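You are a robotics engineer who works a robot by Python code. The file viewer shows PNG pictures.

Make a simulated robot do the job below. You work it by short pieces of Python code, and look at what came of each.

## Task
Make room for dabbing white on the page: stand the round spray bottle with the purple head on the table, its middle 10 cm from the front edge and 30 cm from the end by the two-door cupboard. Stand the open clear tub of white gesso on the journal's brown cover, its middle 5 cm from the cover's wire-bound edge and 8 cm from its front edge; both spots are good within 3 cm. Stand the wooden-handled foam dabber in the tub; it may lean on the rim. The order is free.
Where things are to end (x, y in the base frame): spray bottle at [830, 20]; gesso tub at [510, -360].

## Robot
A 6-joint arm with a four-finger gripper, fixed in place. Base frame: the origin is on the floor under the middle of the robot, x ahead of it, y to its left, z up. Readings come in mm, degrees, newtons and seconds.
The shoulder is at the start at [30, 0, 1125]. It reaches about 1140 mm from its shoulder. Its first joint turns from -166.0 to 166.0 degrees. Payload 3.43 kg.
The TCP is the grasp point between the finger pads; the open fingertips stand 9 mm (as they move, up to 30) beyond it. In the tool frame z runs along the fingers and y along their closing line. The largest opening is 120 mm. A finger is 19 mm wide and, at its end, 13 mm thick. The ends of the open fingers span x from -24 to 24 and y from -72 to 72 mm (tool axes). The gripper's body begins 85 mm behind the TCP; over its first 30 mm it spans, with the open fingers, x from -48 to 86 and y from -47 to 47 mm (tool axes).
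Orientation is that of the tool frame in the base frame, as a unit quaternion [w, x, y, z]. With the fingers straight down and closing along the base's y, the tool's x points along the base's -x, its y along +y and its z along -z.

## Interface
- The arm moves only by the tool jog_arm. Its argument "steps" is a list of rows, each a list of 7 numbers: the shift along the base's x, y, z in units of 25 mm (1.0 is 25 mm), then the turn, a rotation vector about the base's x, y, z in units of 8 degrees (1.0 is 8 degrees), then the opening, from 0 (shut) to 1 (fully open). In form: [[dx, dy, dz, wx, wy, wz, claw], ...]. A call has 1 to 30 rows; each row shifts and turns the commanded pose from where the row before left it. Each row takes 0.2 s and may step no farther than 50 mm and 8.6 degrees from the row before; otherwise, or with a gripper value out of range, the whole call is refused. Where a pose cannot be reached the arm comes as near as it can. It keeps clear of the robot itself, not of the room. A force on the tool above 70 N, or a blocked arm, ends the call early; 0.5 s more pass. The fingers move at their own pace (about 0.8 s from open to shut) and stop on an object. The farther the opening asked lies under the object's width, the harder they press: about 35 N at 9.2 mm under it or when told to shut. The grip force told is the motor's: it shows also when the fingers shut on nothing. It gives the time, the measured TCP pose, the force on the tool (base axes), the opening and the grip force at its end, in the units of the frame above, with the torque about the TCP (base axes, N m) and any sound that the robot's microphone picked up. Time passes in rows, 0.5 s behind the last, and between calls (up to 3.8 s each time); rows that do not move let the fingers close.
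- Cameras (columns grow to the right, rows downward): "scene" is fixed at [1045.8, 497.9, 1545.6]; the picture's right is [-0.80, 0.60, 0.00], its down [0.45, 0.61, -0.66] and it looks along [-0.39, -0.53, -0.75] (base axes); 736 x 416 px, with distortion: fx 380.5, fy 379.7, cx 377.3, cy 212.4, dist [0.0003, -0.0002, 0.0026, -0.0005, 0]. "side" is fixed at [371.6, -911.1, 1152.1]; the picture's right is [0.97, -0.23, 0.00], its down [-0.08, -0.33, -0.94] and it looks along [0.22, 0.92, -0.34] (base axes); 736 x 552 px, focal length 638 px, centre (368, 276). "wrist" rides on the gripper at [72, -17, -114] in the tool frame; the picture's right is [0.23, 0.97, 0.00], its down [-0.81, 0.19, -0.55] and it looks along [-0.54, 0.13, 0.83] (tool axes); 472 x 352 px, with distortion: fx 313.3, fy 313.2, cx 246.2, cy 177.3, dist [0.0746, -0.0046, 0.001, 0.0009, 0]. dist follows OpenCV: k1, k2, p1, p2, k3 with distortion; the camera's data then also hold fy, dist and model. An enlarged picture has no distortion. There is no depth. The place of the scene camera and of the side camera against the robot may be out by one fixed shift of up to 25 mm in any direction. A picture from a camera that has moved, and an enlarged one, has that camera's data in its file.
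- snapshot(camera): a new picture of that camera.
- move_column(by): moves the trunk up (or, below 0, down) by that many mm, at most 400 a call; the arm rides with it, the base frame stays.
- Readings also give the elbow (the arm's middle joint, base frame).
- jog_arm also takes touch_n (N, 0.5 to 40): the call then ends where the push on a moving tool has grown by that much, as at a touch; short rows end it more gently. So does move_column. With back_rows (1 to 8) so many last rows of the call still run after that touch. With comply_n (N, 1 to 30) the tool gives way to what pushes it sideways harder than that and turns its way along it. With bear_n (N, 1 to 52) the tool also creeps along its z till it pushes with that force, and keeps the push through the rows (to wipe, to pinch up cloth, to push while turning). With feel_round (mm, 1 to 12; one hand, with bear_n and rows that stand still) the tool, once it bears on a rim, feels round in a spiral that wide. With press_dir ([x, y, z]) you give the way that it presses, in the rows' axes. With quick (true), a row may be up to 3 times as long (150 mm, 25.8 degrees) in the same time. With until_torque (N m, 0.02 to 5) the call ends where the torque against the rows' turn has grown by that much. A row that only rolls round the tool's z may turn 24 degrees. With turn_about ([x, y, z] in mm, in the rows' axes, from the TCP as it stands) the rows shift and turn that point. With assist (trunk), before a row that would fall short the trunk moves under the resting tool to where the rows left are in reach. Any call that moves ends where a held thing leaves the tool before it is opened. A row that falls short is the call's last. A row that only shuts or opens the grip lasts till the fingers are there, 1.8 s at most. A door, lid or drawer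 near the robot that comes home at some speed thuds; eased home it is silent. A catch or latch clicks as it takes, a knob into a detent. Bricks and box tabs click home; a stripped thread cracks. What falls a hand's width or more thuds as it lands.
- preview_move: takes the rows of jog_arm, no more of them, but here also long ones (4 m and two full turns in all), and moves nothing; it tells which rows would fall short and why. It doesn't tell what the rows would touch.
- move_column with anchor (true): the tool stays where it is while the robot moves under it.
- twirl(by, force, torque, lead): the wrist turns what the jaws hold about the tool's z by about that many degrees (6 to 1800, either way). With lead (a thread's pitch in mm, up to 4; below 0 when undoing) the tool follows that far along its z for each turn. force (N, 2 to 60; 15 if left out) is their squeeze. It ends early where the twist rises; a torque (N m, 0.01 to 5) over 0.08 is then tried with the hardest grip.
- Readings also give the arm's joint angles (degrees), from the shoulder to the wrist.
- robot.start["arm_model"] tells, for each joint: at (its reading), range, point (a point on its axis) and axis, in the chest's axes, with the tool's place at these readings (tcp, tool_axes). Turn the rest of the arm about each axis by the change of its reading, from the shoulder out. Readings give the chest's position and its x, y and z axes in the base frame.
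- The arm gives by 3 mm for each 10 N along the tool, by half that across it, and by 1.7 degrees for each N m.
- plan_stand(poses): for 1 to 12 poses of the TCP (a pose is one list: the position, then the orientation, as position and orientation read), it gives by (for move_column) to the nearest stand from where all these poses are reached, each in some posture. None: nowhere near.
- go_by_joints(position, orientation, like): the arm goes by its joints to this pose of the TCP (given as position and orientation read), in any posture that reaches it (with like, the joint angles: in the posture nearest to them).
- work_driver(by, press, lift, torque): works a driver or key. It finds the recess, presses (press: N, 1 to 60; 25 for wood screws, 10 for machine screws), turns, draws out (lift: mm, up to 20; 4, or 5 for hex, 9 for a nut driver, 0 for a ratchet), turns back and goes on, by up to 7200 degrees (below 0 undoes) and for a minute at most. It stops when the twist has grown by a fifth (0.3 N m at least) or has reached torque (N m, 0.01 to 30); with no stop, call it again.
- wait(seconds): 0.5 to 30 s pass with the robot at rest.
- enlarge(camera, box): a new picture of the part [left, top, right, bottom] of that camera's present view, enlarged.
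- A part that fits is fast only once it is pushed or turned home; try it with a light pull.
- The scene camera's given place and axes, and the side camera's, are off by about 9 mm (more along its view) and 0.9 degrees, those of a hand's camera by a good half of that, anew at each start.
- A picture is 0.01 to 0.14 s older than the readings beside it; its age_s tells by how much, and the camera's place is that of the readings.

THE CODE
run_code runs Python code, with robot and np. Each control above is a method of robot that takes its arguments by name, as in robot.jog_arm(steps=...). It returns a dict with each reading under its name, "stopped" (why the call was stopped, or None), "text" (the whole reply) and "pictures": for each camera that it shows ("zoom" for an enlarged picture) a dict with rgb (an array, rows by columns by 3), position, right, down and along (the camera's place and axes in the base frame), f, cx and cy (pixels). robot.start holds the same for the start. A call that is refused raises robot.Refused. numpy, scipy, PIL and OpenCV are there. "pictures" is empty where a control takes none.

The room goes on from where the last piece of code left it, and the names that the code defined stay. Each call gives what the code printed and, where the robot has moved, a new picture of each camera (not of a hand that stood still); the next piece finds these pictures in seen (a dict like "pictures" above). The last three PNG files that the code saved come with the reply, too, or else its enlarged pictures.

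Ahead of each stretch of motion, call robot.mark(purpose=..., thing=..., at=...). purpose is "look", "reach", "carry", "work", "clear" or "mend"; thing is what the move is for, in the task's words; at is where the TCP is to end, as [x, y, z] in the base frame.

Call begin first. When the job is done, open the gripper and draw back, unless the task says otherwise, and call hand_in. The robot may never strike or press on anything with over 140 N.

Request:
begin()

```text
The code runs in /workdir/runs/start0.
clock: 0.0
position: [391.3, -272.7, 1081.5]
orientation: [-0.001, 0.0, 1.0, 0.0]
ft_force: [0.8, -0.1, -0.5]
torque: [0.01, -0.01, 0.0]
grip_width: 119.4
finger_force: 0.0
joint angles: [37.2, 4.5, 0.0, 124.0, 0.0, 90.0, -37.2]
elbow: [55.3, -17.4, 1540.2]
trunk travel left (down, up): [-111.0, 429.0]
chest position: [2.1, -0.6, 1123.9]
chest axes: [[1.0, 0.0002, -0.0017], [-0.0002, 1.0, 0.0004], [0.0017, -0.0004, 1.0]]
at 0 s; pictures: scene, wrist, side
```

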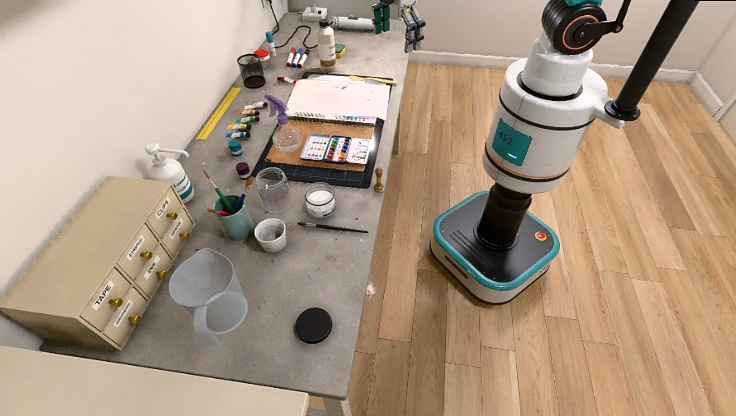

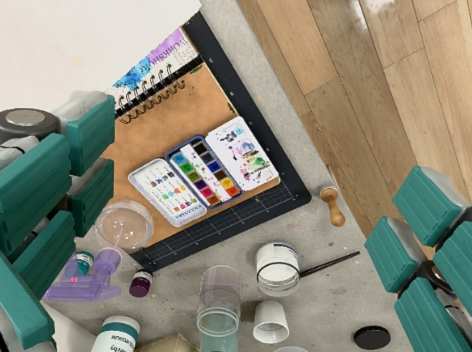

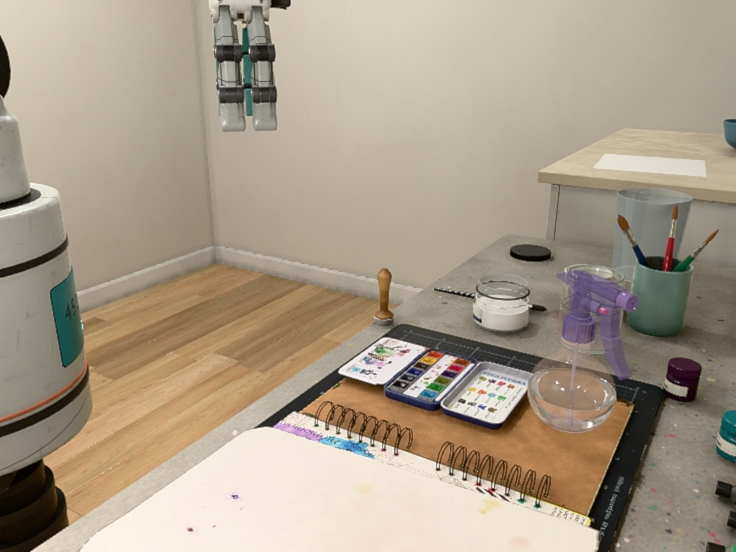

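```python
print({k:v for k,v in robot.start.items() if k not in ('pictures',)})
for k,p in robot.start['pictures'].items():
    print(k,{a:b for a,b in p.items() if a!='rgb'})
from PIL import Image
def save(p,name,scale=1):
    im=Image.fromarray(np.asarray(p['rgb']).astype(np.uint8))
    if scale!=1: im=im.resize((int(im.width*scale),int(im.height*scale)),Image.LANCZOS)
    im.save(name)
z1=robot.enlarge(camera='scene',box=[230,60,420,250]); 
print(z1['text'])
z2=robot.enlarge(camera='side',box=[470,230,690,450])
z3=robot.enlarge(camera='side',box=[340,240,560,400])
for i,z in enumerate((z1,z2,z3)):
    save(z['pictures']['zoom'],f'z{i}.png')
    print({a:b for a,b in z['pictures']['zoom'].items() if a!='rgb'})
```

```text
{'stopped': None, 'text': 'clock: 0.0\nposition: [391.3, -272.7, 1081.5]\norientation: [-0.001, 0.0, 1.0, 0.0]\nft_force: [0.8, -0.1, -0.5]\ntorque: [0.01, -0.01, 0.0]\ngrip_width: 119.4\nfinger_force: 0.0\njoint angles: [37.2, 4.5, 0.0, 124.0, 0.0, 90.0, -37.2]\nelbow: [55.3, -17.4, 1540.2]\ntrunk travel left (down, up): [-111.0, 429.0]\nchest position: [2.1, -0.6, 1123.9]\nchest axes: [[1.0, 0.0002, -0.0017], [-0.0002, 1.0, 0.0004], [0.0017, -0.0004, 1.0]]', 'clock': 0.0, 'position': [391.3, -272.7, 1081.5], 'orientation': [-0.001, 0.0, 1.0, 0.0], 'ft_force': [0.8, -0.1, -0.5], 'torque': [0.01, -0.01, 0.0], 'grip_width': 119.4, 'finger_force': 0.0, 'joint angles': [37.2, 4.5, 0.0, 124.0, 0.0, 90.0, -37.2], 'elbow': [55.3, -17.4, 1540.2], 'trunk travel left (down, up)': [-111.0, 429.0], 'chest position': [2.1, -0.6, 1123.9], 'chest axes': [[1.0, 0.0002, -0.0017], [-0.0002, 1.0, 0.0004], [0.0017, -0.0004, 1.0]], 'arm_model': {'at': [37.15, 4.51, 0.0, 123.97, 0.02, 89.97, -37.16], 'range': [[-164.0, 164.0], [-52.0, 84.0], [0.0, 0.0], [28.0, 167.0], [-164.0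, 164.0], [-115.0, 115.0], [-172.0, 172.0]], 'point': [[28.4, 0.4, -174.2], [28.1, 0.5, 0.8], [35.7, -5.4, 125.2], [53.5, -19.1, 415.5], [307.6, -211.5, 201.5], [387.3, -271.9, 201.6], [387.5, -271.9, 136.6]], 'axis': [[0.0017, -0.0004, -1.0], [0.0, 0.0, 0.0], [0.0, 0.0, 0.0], [0.0, 0.0, 0.0], [0.7971, -0.6039, 0.0016], [0.6039, 0.797, 0.001], [0.0024, -0.0005, -1.0]], 'slides': [False, False, False, False, False, False, False], 'tcp': [387.9, -272.0, -41.4], 'tool_axes': [[-1.0, -0.0002, -0.0024], [-0.0002, 1.0, -0.0005], [0.0024, -0.0005, -1.0]]}}
scene {'position': array([1045.8,  497.9, 1545.6]), 'right': array([-0.8029,  0.5961,  0.    ]), 'down': array([ 0.4498,  0.606 , -0.6561]), 'along': array([-0.3911, -0.5268, -0.7547]), 'f': 380.5, 'cx': 377.3, 'cy': 212.4, 'fy': 379.7, 'dist': array([ 0.0003, -0.0002,  0.0026, -0.0005,  0.    ]), 'model': 'radial', 'age_s': 0.041}
wrist {'position': array([ 318.1, -290.3, 1195.5]), 'right': array([-2.305e-01,  9.731e-01,  5.000e-04]), 'down': array([0.8113, 0.1919, 0.5523]), 'along': array([ 0.5373,  0.1276, -0.8337]), 'f': 313.3, 'cx': 246.2, 'cy': 177.3, 'fy': 313.2, 'dist': array([ 0.0746, -0.0046,  0.001 ,  0.0009,  0.    ]), 'model': 'radial', 'age_s': 0.033}
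side {'position': array([ 371.6, -911.1, 1152.1]), 'right': array([ 0.9727, -0.2321,  0.    ]), 'down': array([-0.0785, -0.3292, -0.941 ]), 'along': array([ 0.2184,  0.9153, -0.3384]), 'f': 637.5, 'cx': 368.0, 'cy': 276.0, 'age_s': 0.033}
2.18 times; it has an f, cx and cy of its own
{'position': array([1045.8,  497.9, 1545.6]), 'right': array([-0.8029,  0.5961,  0.    ]), 'down': array([ 0.4498,  0.606 , -0.6561]), 'along': array([-0.3911, -0.5268, -0.7547]), 'f': 828.9, 'cx': 481.8, 'cy': 333.9, 'age_s': 0.041}
{'position': array([ 371.6, -911.1, 1152.1]), 'right': array([ 0.9727, -0.2321,  0.    ]), 'down': array([-0.0785, -0.3292, -0.941 ]), 'along': array([ 0.2184,  0.9153, -0.3384]), 'f': 1599.7, 'cx': -163.9, 'cy': 115.4, 'age_s': 0.033}
{'position': array([ 371.6, -911.1, 1152.1]), 'right': array([ 0.9727, -0.2321,  0.    ]), 'down': array([-0.0785, -0.3292, -0.941 ]), 'along': array([ 0.2184,  0.9153, -0.3384]), 'f': 2132.9, 'cx': 93.7, 'cy': 128.8, 'age_s': 0.033}
at 0 s; pictures: z0.png, z1.png, z2.png
```

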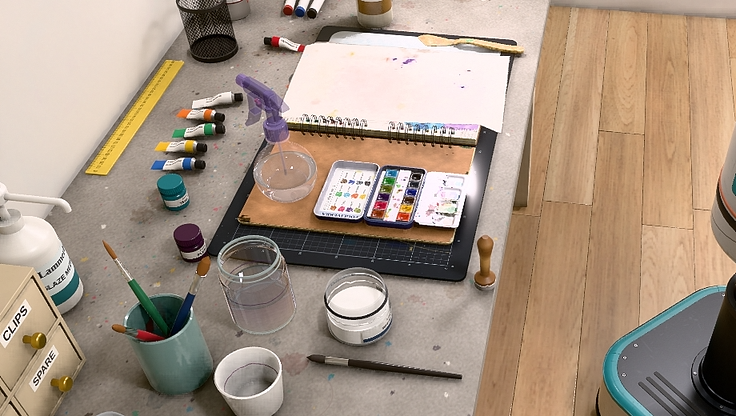

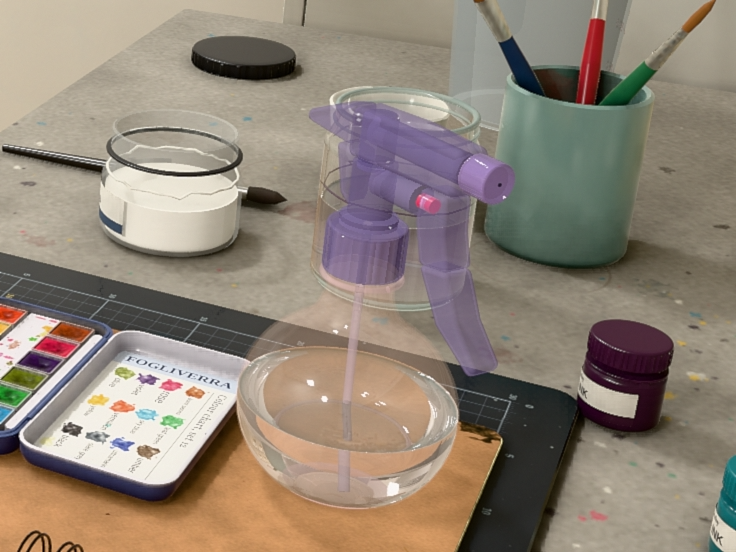

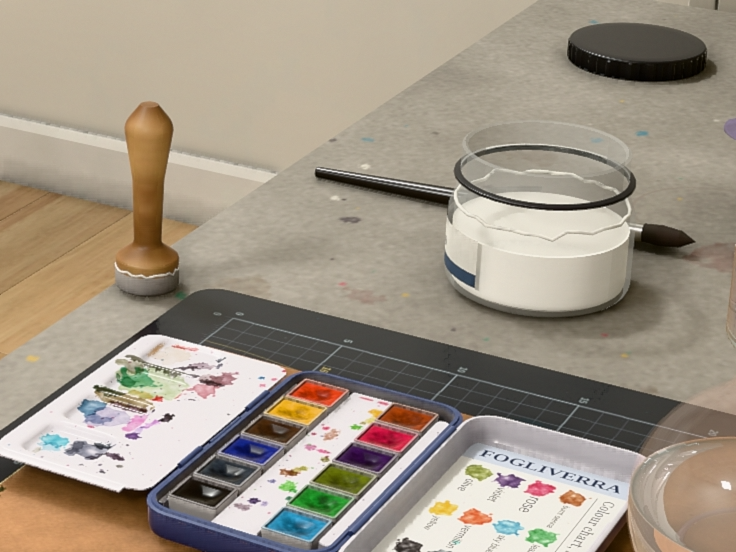

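```python
import cv2
def ray(p,u,v):
    fx=p['f']; fy=p.get('fy',fx)
    if 'dist' in p and p['dist'] is not None:
        K=np.array([[fx,0,p['cx']],[0,fy,p['cy']],[0,0,1.]])
        x,y=cv2.undistortPoints(np.array([[[u,v]]],float),K,np.array(p['dist'],float))[0,0]
    else:
        x=(u-p['cx'])/fx; y=(v-p['cy'])/fy
    d=np.array(p['along'])+x*np.array(p['right'])+y*np.array(p['down'])
    return np.array(p['position'],float),d/np.linalg.norm(d)
def onz(p,u,v,z):
    o,d=ray(p,u,v); return o+d*(z-o[2])/d[2]
def tri(*obs):
    A=np.zeros((3,3));b=np.zeros(3);rs=[]
    for p,u,v in obs:
        o,d=ray(p,u,v);M=np.eye(3)-np.outer(d,d);A+=M;b+=M@o;rs.append((o,M))
    X=np.linalg.solve(A,b)
    return X.round(1),[round(float(np.linalg.norm(M@(X-o))),1) for o,M in rs]
def proj(p,X):
    X=np.atleast_2d(np.array(X,float))-np.array(p['position'])
    c=np.stack([X@np.array(p['right']),X@np.array(p['down']),X@np.array(p['along'])],1)
    fx=p['f']; fy=p.get('fy',fx)
    K=np.array([[fx,0,p['cx']],[0,fy,p['cy']],[0,0,1.]])
    dist=np.array(p['dist'],float) if 'dist' in p and p['dist'] is not None else np.zeros(5)
    return cv2.projectPoints(c,np.zeros(3),np.zeros(3),K,dist)[0][:,0]
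def zoom(cam,box,name):
    z=robot.enlarge(camera=cam,box=box)['pictures']['zoom']; save(z,name); return z
Z={}
Z['sc_mid']=z1['pictures']['zoom'];Z['sd_bot']=z2['pictures']['zoom'];Z['sd_tub']=z3['pictures']['zoom']
Z['w_tub']=zoom('wrist',[230,170,390,310],'a.png')
Z['w_bot']=zoom('wrist',[30,180,190,320],'b.png')
Z['sc_tub']=zoom('scene',[290,155,400,235],'c.png')
S0=robot.start['pictures']
```

```text
at 0 s; pictures: a.png, b.png, c.png
```

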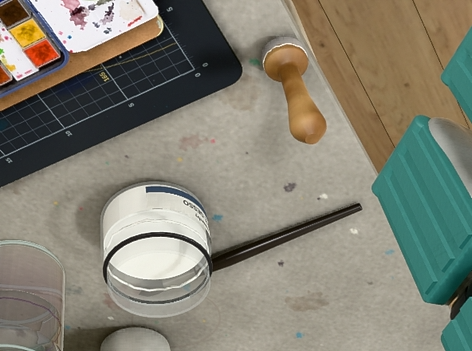

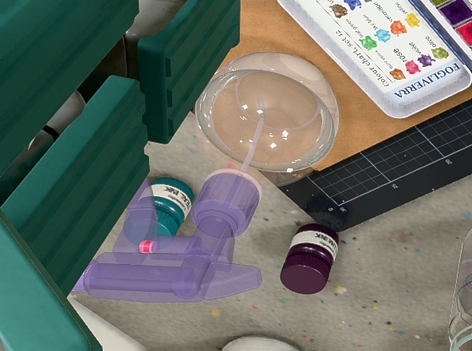

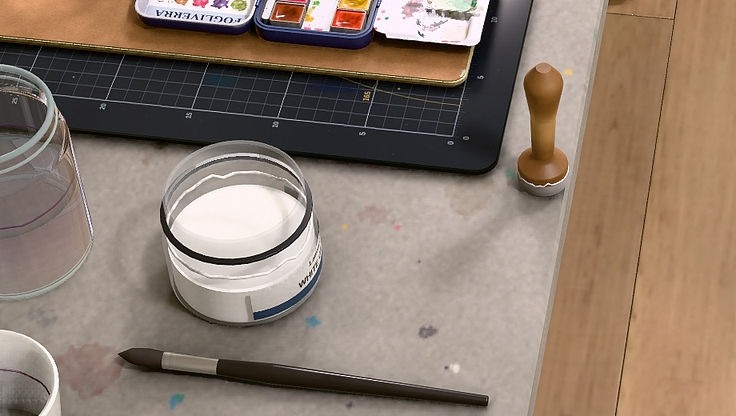

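```python
sd,w,sc=Z['sd_tub'],Z['w_tub'],Z['sc_tub']
pts={'dabtop':((150,103),(312,137),(543,68)),'brushend':((317,173),(360,207),(488,401)),'dark':((350,219),(290,187),(428,331)),'white':((365,166),(323,196),(453,368))}
for k,(a,b,c) in pts.items():
    print(k,tri((sd,*a),(w,*b),(sc,*c)),tri((sd,*a),(sc,*c)),tri((w,*b),(sc,*c)),tri((sd,*a),(w,*b)))
Z['w_j']=zoom('wrist',[100,10,300,210],'a.png')
Z['sc_j']=zoom('scene',[255,90,395,190],'b.png')
Z['sd_j']=zoom('side',[260,320,680,552],'c.png')
```

```text
dabtop (array([589.2, -97. , 860.2]), [0.9, 9.0, 8.3]) (array([ 591.6, -102.7,  861.3]), [3.1, 3.1]) (array([588.7, -97.2, 859.9]), [8.6, 8.6]) (array([589.8, -87.8, 855.1]), [3.5, 3.5])
brushend (array([703.9,  10.1, 781.1]), [1.8, 7.2, 7.3]) (array([704.8,   4.5, 780.5]), [3.1, 3.1]) (array([704.2,  10.6, 782.9]), [7.1, 7.1]) (array([707.3,  21.7, 774.1]), [0.6, 0.6])
dark (array([700.6, -45.8, 778.4]), [0.9, 7.7, 7.8]) (array([702. , -51.3, 778.8]), [3.4, 3.4]) (array([700.8, -45.5, 779.2]), [7.7, 7.7]) (array([702.9, -36. , 772. ]), [1.7, 1.7])
white (array([709.5, -16.7, 785.3]), [10.5, 13.8, 4.3]) (array([716.2, -16.6, 791.9]), [1.6, 1.6]) (array([704.1, -18.4, 779.1]), [7.9, 7.9]) (array([711.6, -10.1, 781. ]), [11.8, 11.8])
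at 0 s; pictures: a.png, b.png, c.png
```

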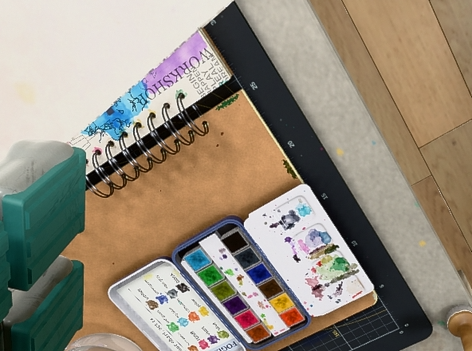

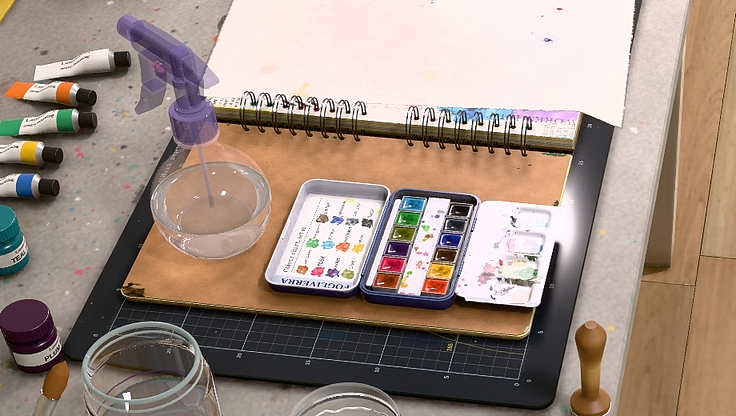

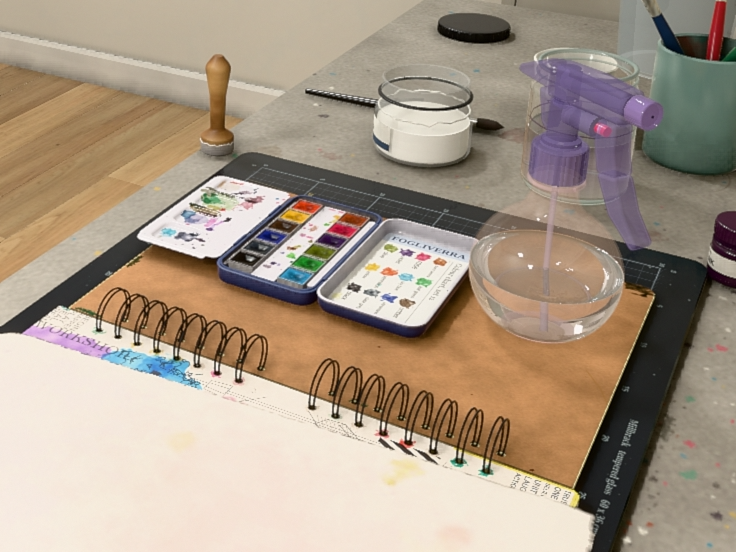

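```python
def ortho(p,z,x0,x1,y0,y1,s=1.5,grid=50,marks=()):
    # picture: up = +x, left=+y
    xs=np.arange(x1,x0,-1/s); ys=np.arange(y1,y0,-1/s)
    X,Y=np.meshgrid(xs,ys,indexing='ij')
    P=np.stack([X.ravel(),Y.ravel(),np.full(X.size,z)],1)
    uv=projv(p,P).reshape(*X.shape,2).astype(np.float32)
    im=cv2.remap(np.asarray(p['rgb']).astype(np.uint8),uv[...,0],uv[...,1],cv2.INTER_CUBIC)
    if grid:
        for x in range(int(np.ceil(x0/grid))*grid,int(x1),grid):
            r=int((x1-x)*s); cv2.line(im,(0,r),(12,r),(255,0,0),1); cv2.putText(im,str(x),(13,r+4),0,0.4,(255,0,0),1)
            for y in range(int(np.ceil(y0/grid))*grid,int(y1),grid):
                cv2.circle(im,(int((y1-y)*s),r),1,(255,0,0),-1)
        for y in range(int(np.ceil(y0/grid))*grid,int(y1),grid):
            c=int((y1-y)*s); cv2.putText(im,str(y),(c-12,12),0,0.4,(255,0,0),1)
    for (x,y,r) in marks:
        cv2.circle(im,(int((y1-y)*s),int((x1-x)*s)),int(r*s),(0,255,0),1)
    return im
def projv(p,X):
    X=np.atleast_2d(np.array(X,float))-np.array(p['position'])
    zc=X@np.array(p['along']); zc=np.where(zc>1,zc,1e-3)
    x=X@np.array(p['right'])/zc; y=X@np.array(p['down'])/zc
    if 'dist' in p and p['dist'] is not None:
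        k1,k2,p1,p2,k3=p['dist']; r2=np.minimum(x*x+y*y,4)
        f=1+k1*r2+k2*r2**2+k3*r2**3
        x,y=x*f+2*p1*x*y+p2*(r2+2*x*x), y*f+p1*(r2+2*y*y)+2*p2*x*y
    return np.stack([p['f']*x+p['cx'],p.get('fy',p['f'])*y+p['cy']],1)
Z['sc_all']=robot.enlarge(camera='scene',box=[100,60,440,416])['pictures']['zoom']
mk=[(830,20,42),(510,-360,36)]
Image.fromarray(ortho(S0['scene'],775,250,1250,-700,350,1.0,marks=mk)).save('a.png')
Image.fromarray(ortho(S0['wrist'],775,350,950,-600,150,1.4,marks=mk)).save('b.png')
Image.fromarray(ortho(S0['side'],775,350,950,-600,150,1.4,marks=mk)).save('c.png')
```

```text
at 0 s; pictures: a.png, b.png, c.png
```

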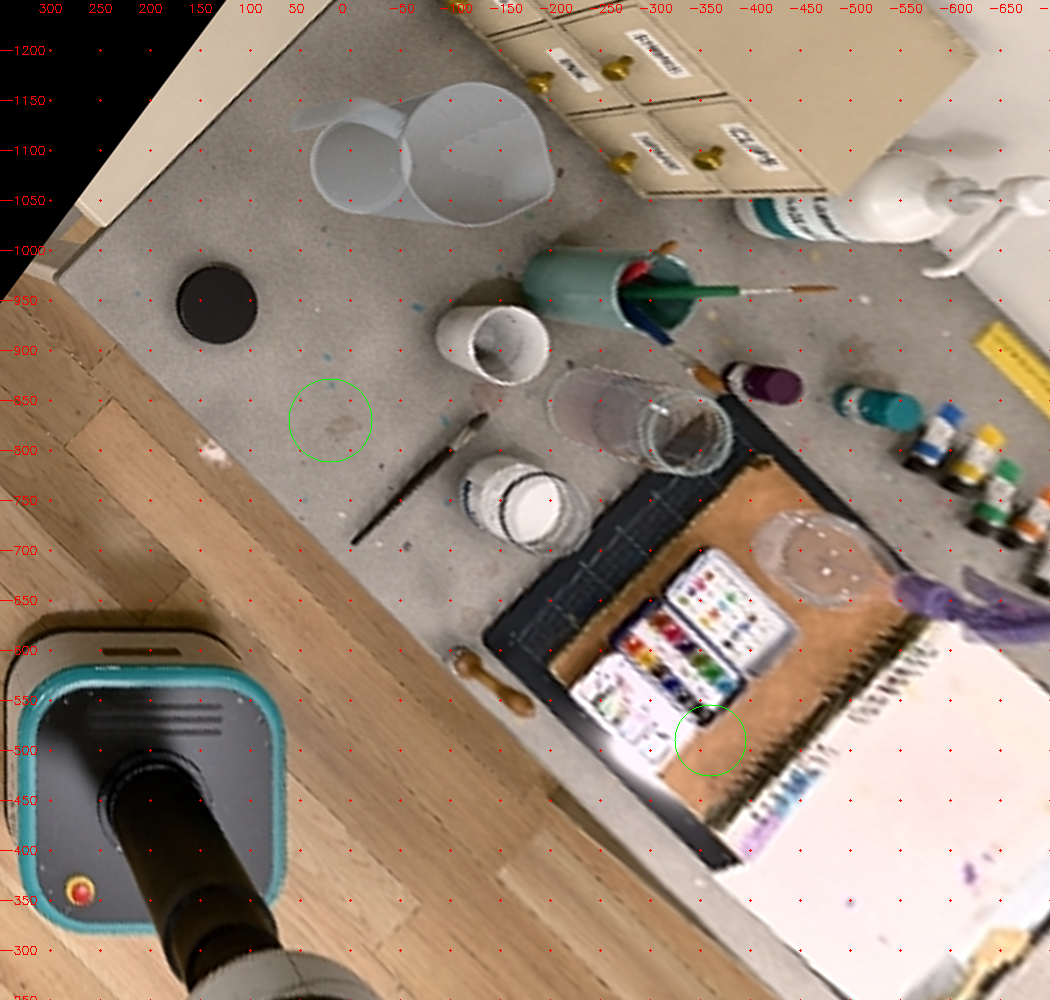

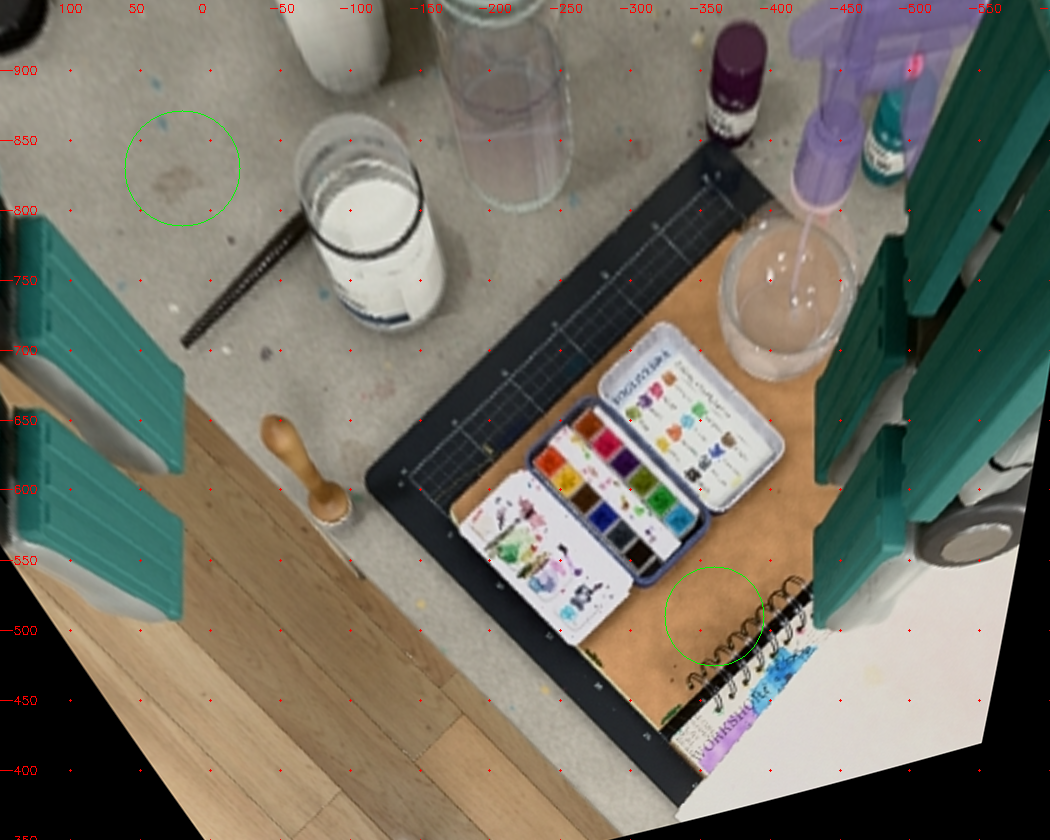

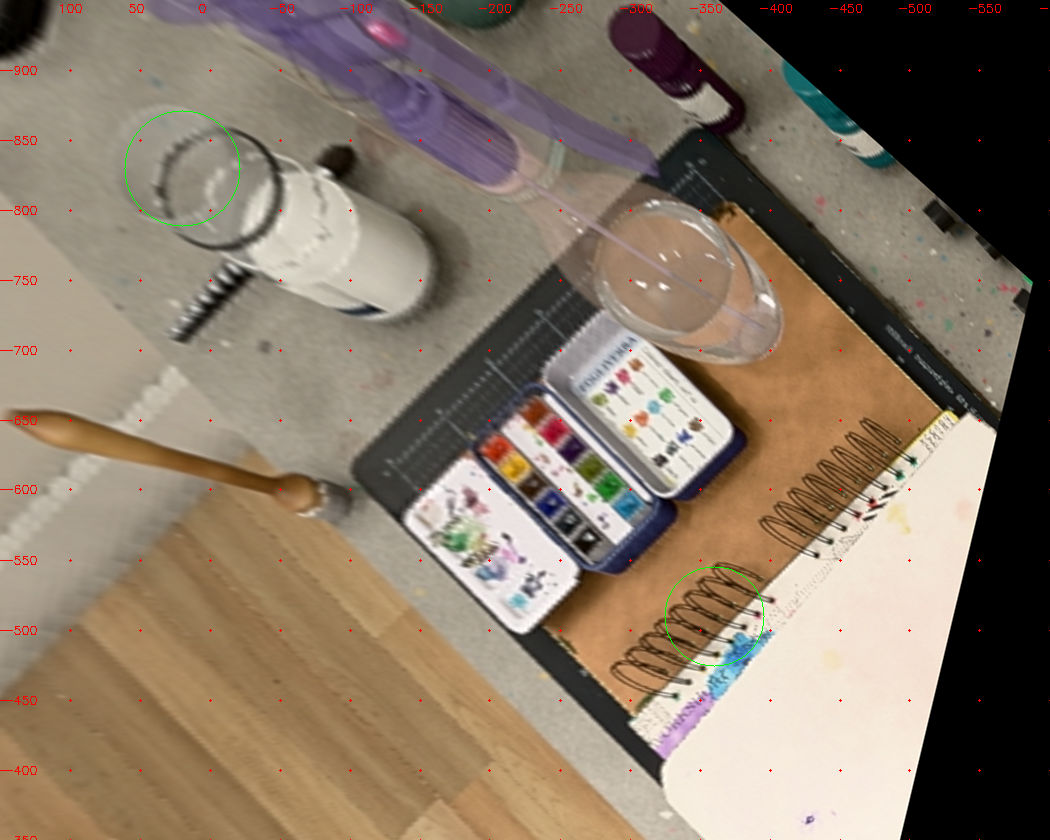

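```python
Z['sd_g']=zoom('side',[150,0,350,150],'a.png')
Z['sc_g']=zoom('scene',[340,0,460,68],'b.png')
Z['w_full']=zoom('wrist',[0,0,472,352],'c.png'); save(Z['w_full'],'c.png',2)
```

```text
at 0 s; pictures: a.png, b.png, c.png
```

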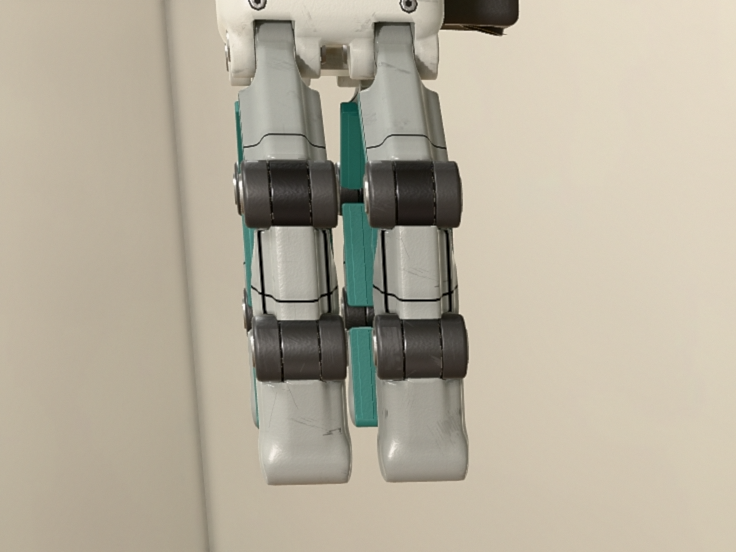

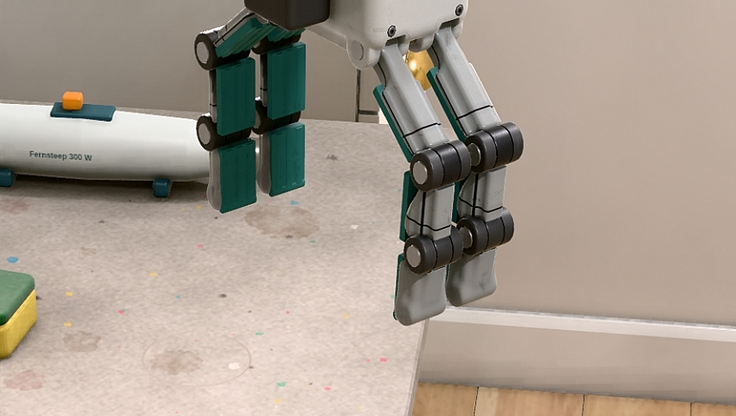

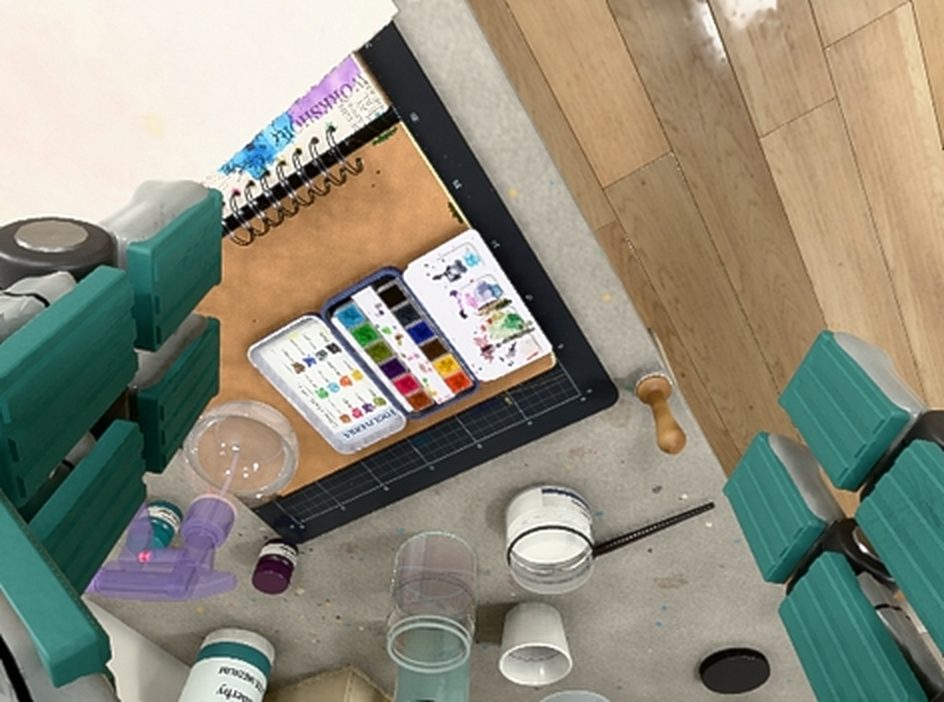

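```python
import time
SZ={'scene':(736,416),'side':(736,552),'wrist':(472,352)}
def mosaic(cam,k=4,box=None):
    W,H=SZ[cam]
    if box is None: box=[0,0,W,H]
    w,h=W/k,H/k
    nx=max(1,int(np.ceil((box[2]-box[0]-w)/(w-4)))+1); ny=max(1,int(np.ceil((box[3]-box[1]-h)/(h-4)))+1)
    out=None
    for x in np.linspace(box[0],max(box[0],box[2]-w),nx):
        for y in np.linspace(box[1],max(box[1],box[3]-h),ny):
            z=robot.enlarge(camera=cam,box=[float(x),float(y),float(x+w),float(y+h)])['pictures']['zoom']
            if out is None:
                b=S0[cam]
                out={a:z[a] for a in ('position','right','down','along')}
                out['f']=b['f']*k; out['cx']=b['cx']*k; out['cy']=b['cy']*k
                out['rgb']=np.zeros((H*k,W*k,3),np.uint8); out['cam']=cam
            s=out['f']/z['f']
            M=np.array([[s,0,out['cx']-s*z['cx']],[0,s,out['cy']-s*z['cy']]])
            im=cv2.warpAffine(np.asarray(z['rgb']).astype(np.uint8),M,(W*k,H*k),flags=cv2.INTER_CUBIC,borderMode=cv2.BORDER_REPLICATE)
            m=cv2.warpAffine(np.ones(z['rgb'].shape[:2],np.uint8),M,(W*k,H*k),flags=cv2.INTER_NEAREST)>0
            out['rgb'][m]=im[m]
    return out
t=time.time()
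M0={'wrist':mosaic('wrist',5),'scene':mosaic('scene',5,[130,0,460,416]),'side':mosaic('side',4,[150,0,736,552])}
print(time.time()-t)
def crop(p,box,name,scale=1,marks=(),lines=()):
    im=np.asarray(p['rgb'])[box[1]:box[3],box[0]:box[2]].astype(np.uint8)
    im=cv2.resize(im,None,fx=scale,fy=scale,interpolation=cv2.INTER_CUBIC)
    f=lambda u,v:(int(round((u-box[0]+.5)*scale-.5)),int(round((v-box[1]+.5)*scale-.5)))
    for u,v in marks: cv2.drawMarker(im,f(u,v),(255,0,0),cv2.MARKER_CROSS,9,1)
    for L in lines: cv2.polylines(im,[np.array([f(u,v) for u,v in L],np.int32)],False,(0,255,0),1,cv2.LINE_AA)
    if name: Image.fromarray(im).save(name)
    return im
for c,n in zip(('wrist','scene','side'),'abc'):
    Image.fromarray(ortho(M0[c],775,400,1000,-480,200,1.6)).save(n+'.png')
```

```text
63.33179950714111
at 0 s; pictures: a.png, b.png, c.png
```

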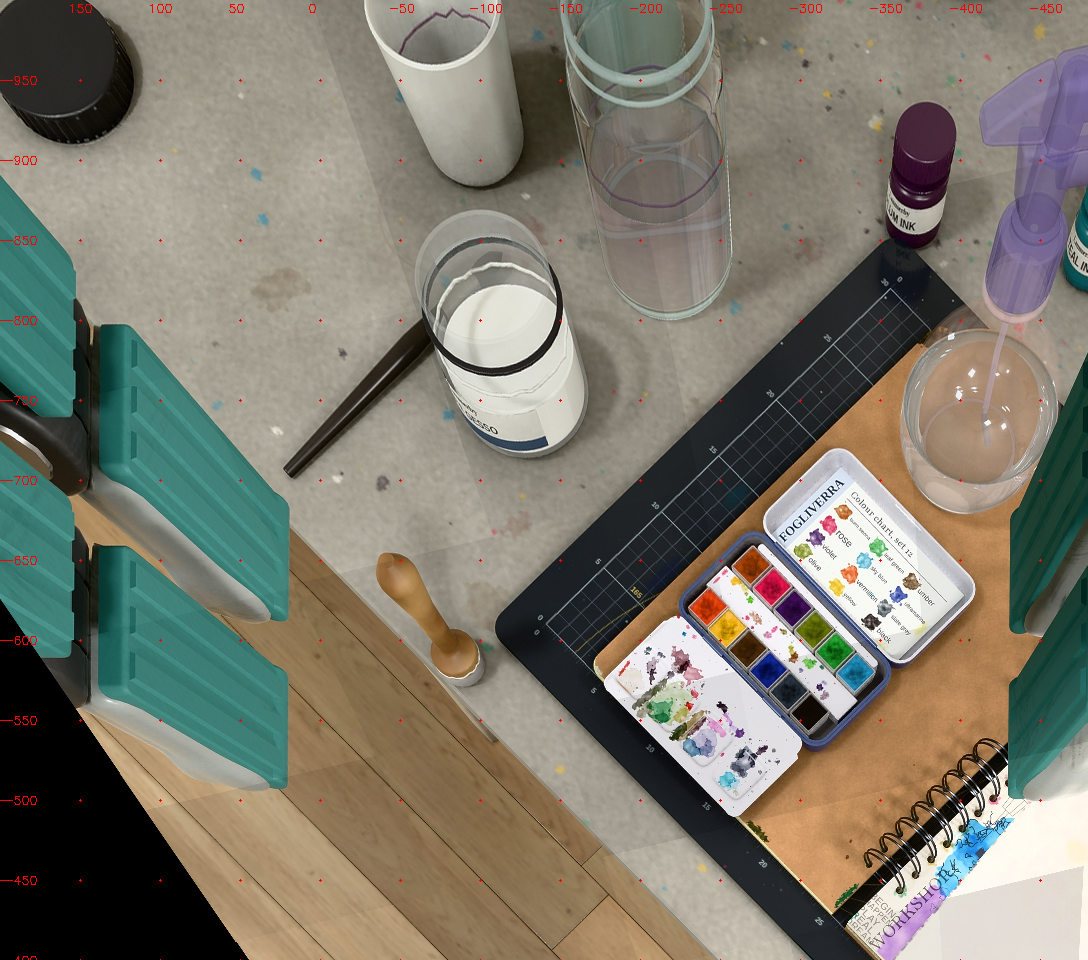

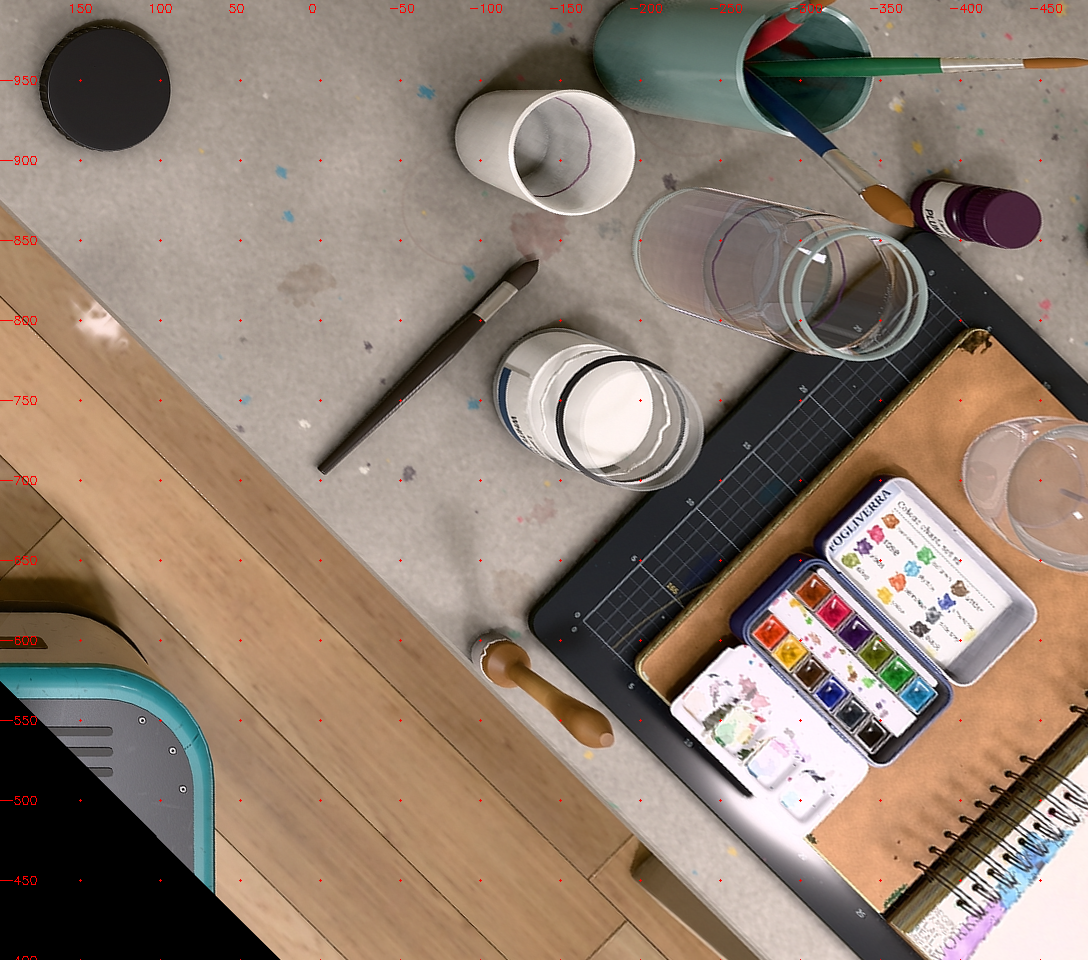

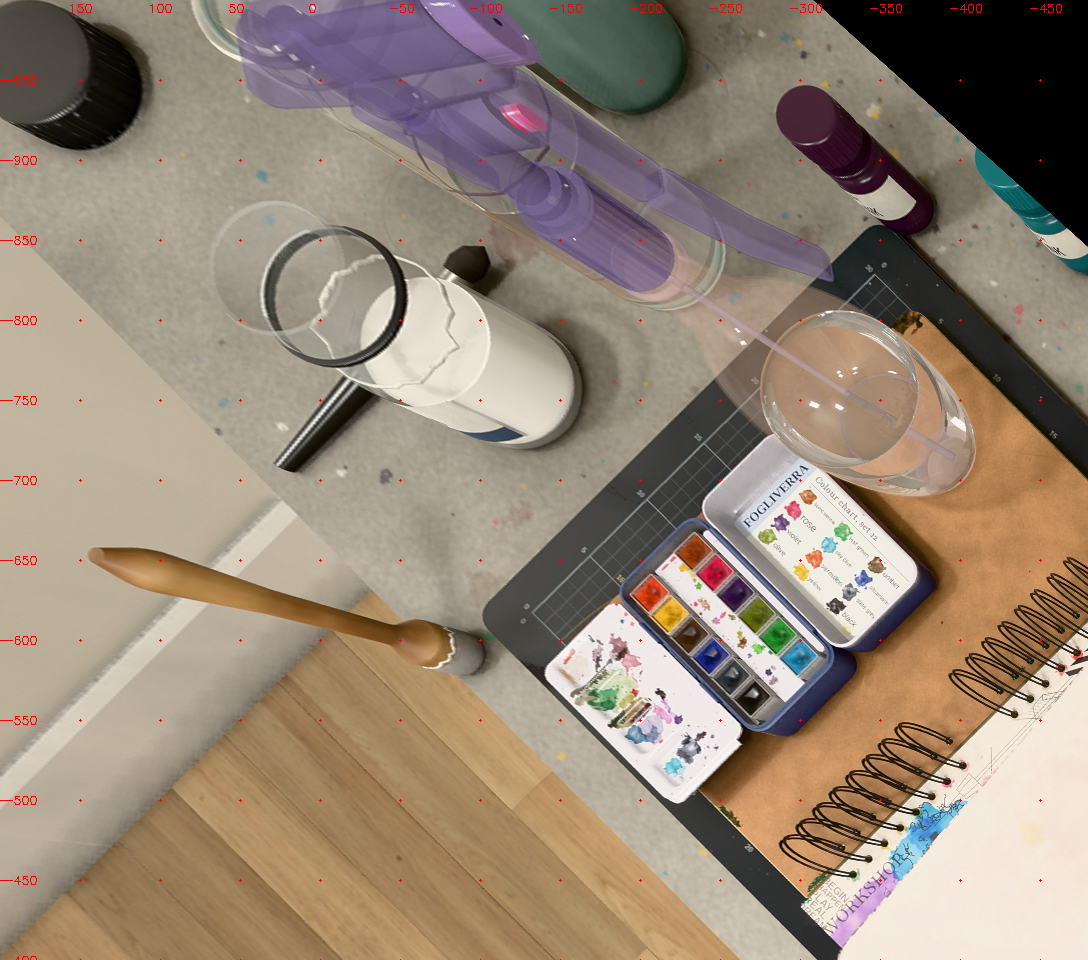

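```python
from scipy.spatial.transform import Rotation as Rot
def Rq(q): return Rot.from_quat([q[1],q[2],q[3],q[0]]).as_matrix()
def qR(R): q=Rot.from_matrix(R).as_quat(); return [q[3],q[0],q[1],q[2]]
P0=np.array(robot.start['position']);R0=Rq(robot.start['orientation'])
FC=np.array([[x,y,9] for y in (-59.7,59.7) for x in (-24,-5,5,24)])
FW=FC@R0.T+P0
for c in M0: print(c,projv(M0[c],FW).round(0).tolist())
a=crop(M0['wrist'],[150,380,700,1280],None,1,projv(M0['wrist'],FW)); b=crop(M0['wrist'],[1750,700,2300,1600],None,1,projv(M0['wrist'],FW))
Image.fromarray(np.hstack([a,b])).save('a.png')
crop(M0['scene'],[1820,0,2160,300],'b.png',3,projv(M0['scene'],FW))
crop(M0['side'],[820,300,1180,580],'c.png',3,projv(M0['side'],FW));
```

```text
wrist [[566.0, 916.0], [566.0, 745.0], [567.0, 644.0], [567.0, 429.0], [1733.0, 1131.0], [1811.0, 991.0], [1856.0, 910.0], [1951.0, 738.0]]
scene [[1907.0, 192.0], [1935.0, 182.0], [1949.0, 177.0], [1976.0, 168.0], [2047.0, 276.0], [2075.0, 266.0], [2090.0, 260.0], [2117.0, 250.0]]
side [[1058.0, 568.0], [972.0, 571.0], [925.0, 572.0], [836.0, 575.0], [1021.0, 506.0], [948.0, 508.0], [909.0, 509.0], [835.0, 511.0]]
at 0 s; pictures: a.png, b.png, c.png
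```

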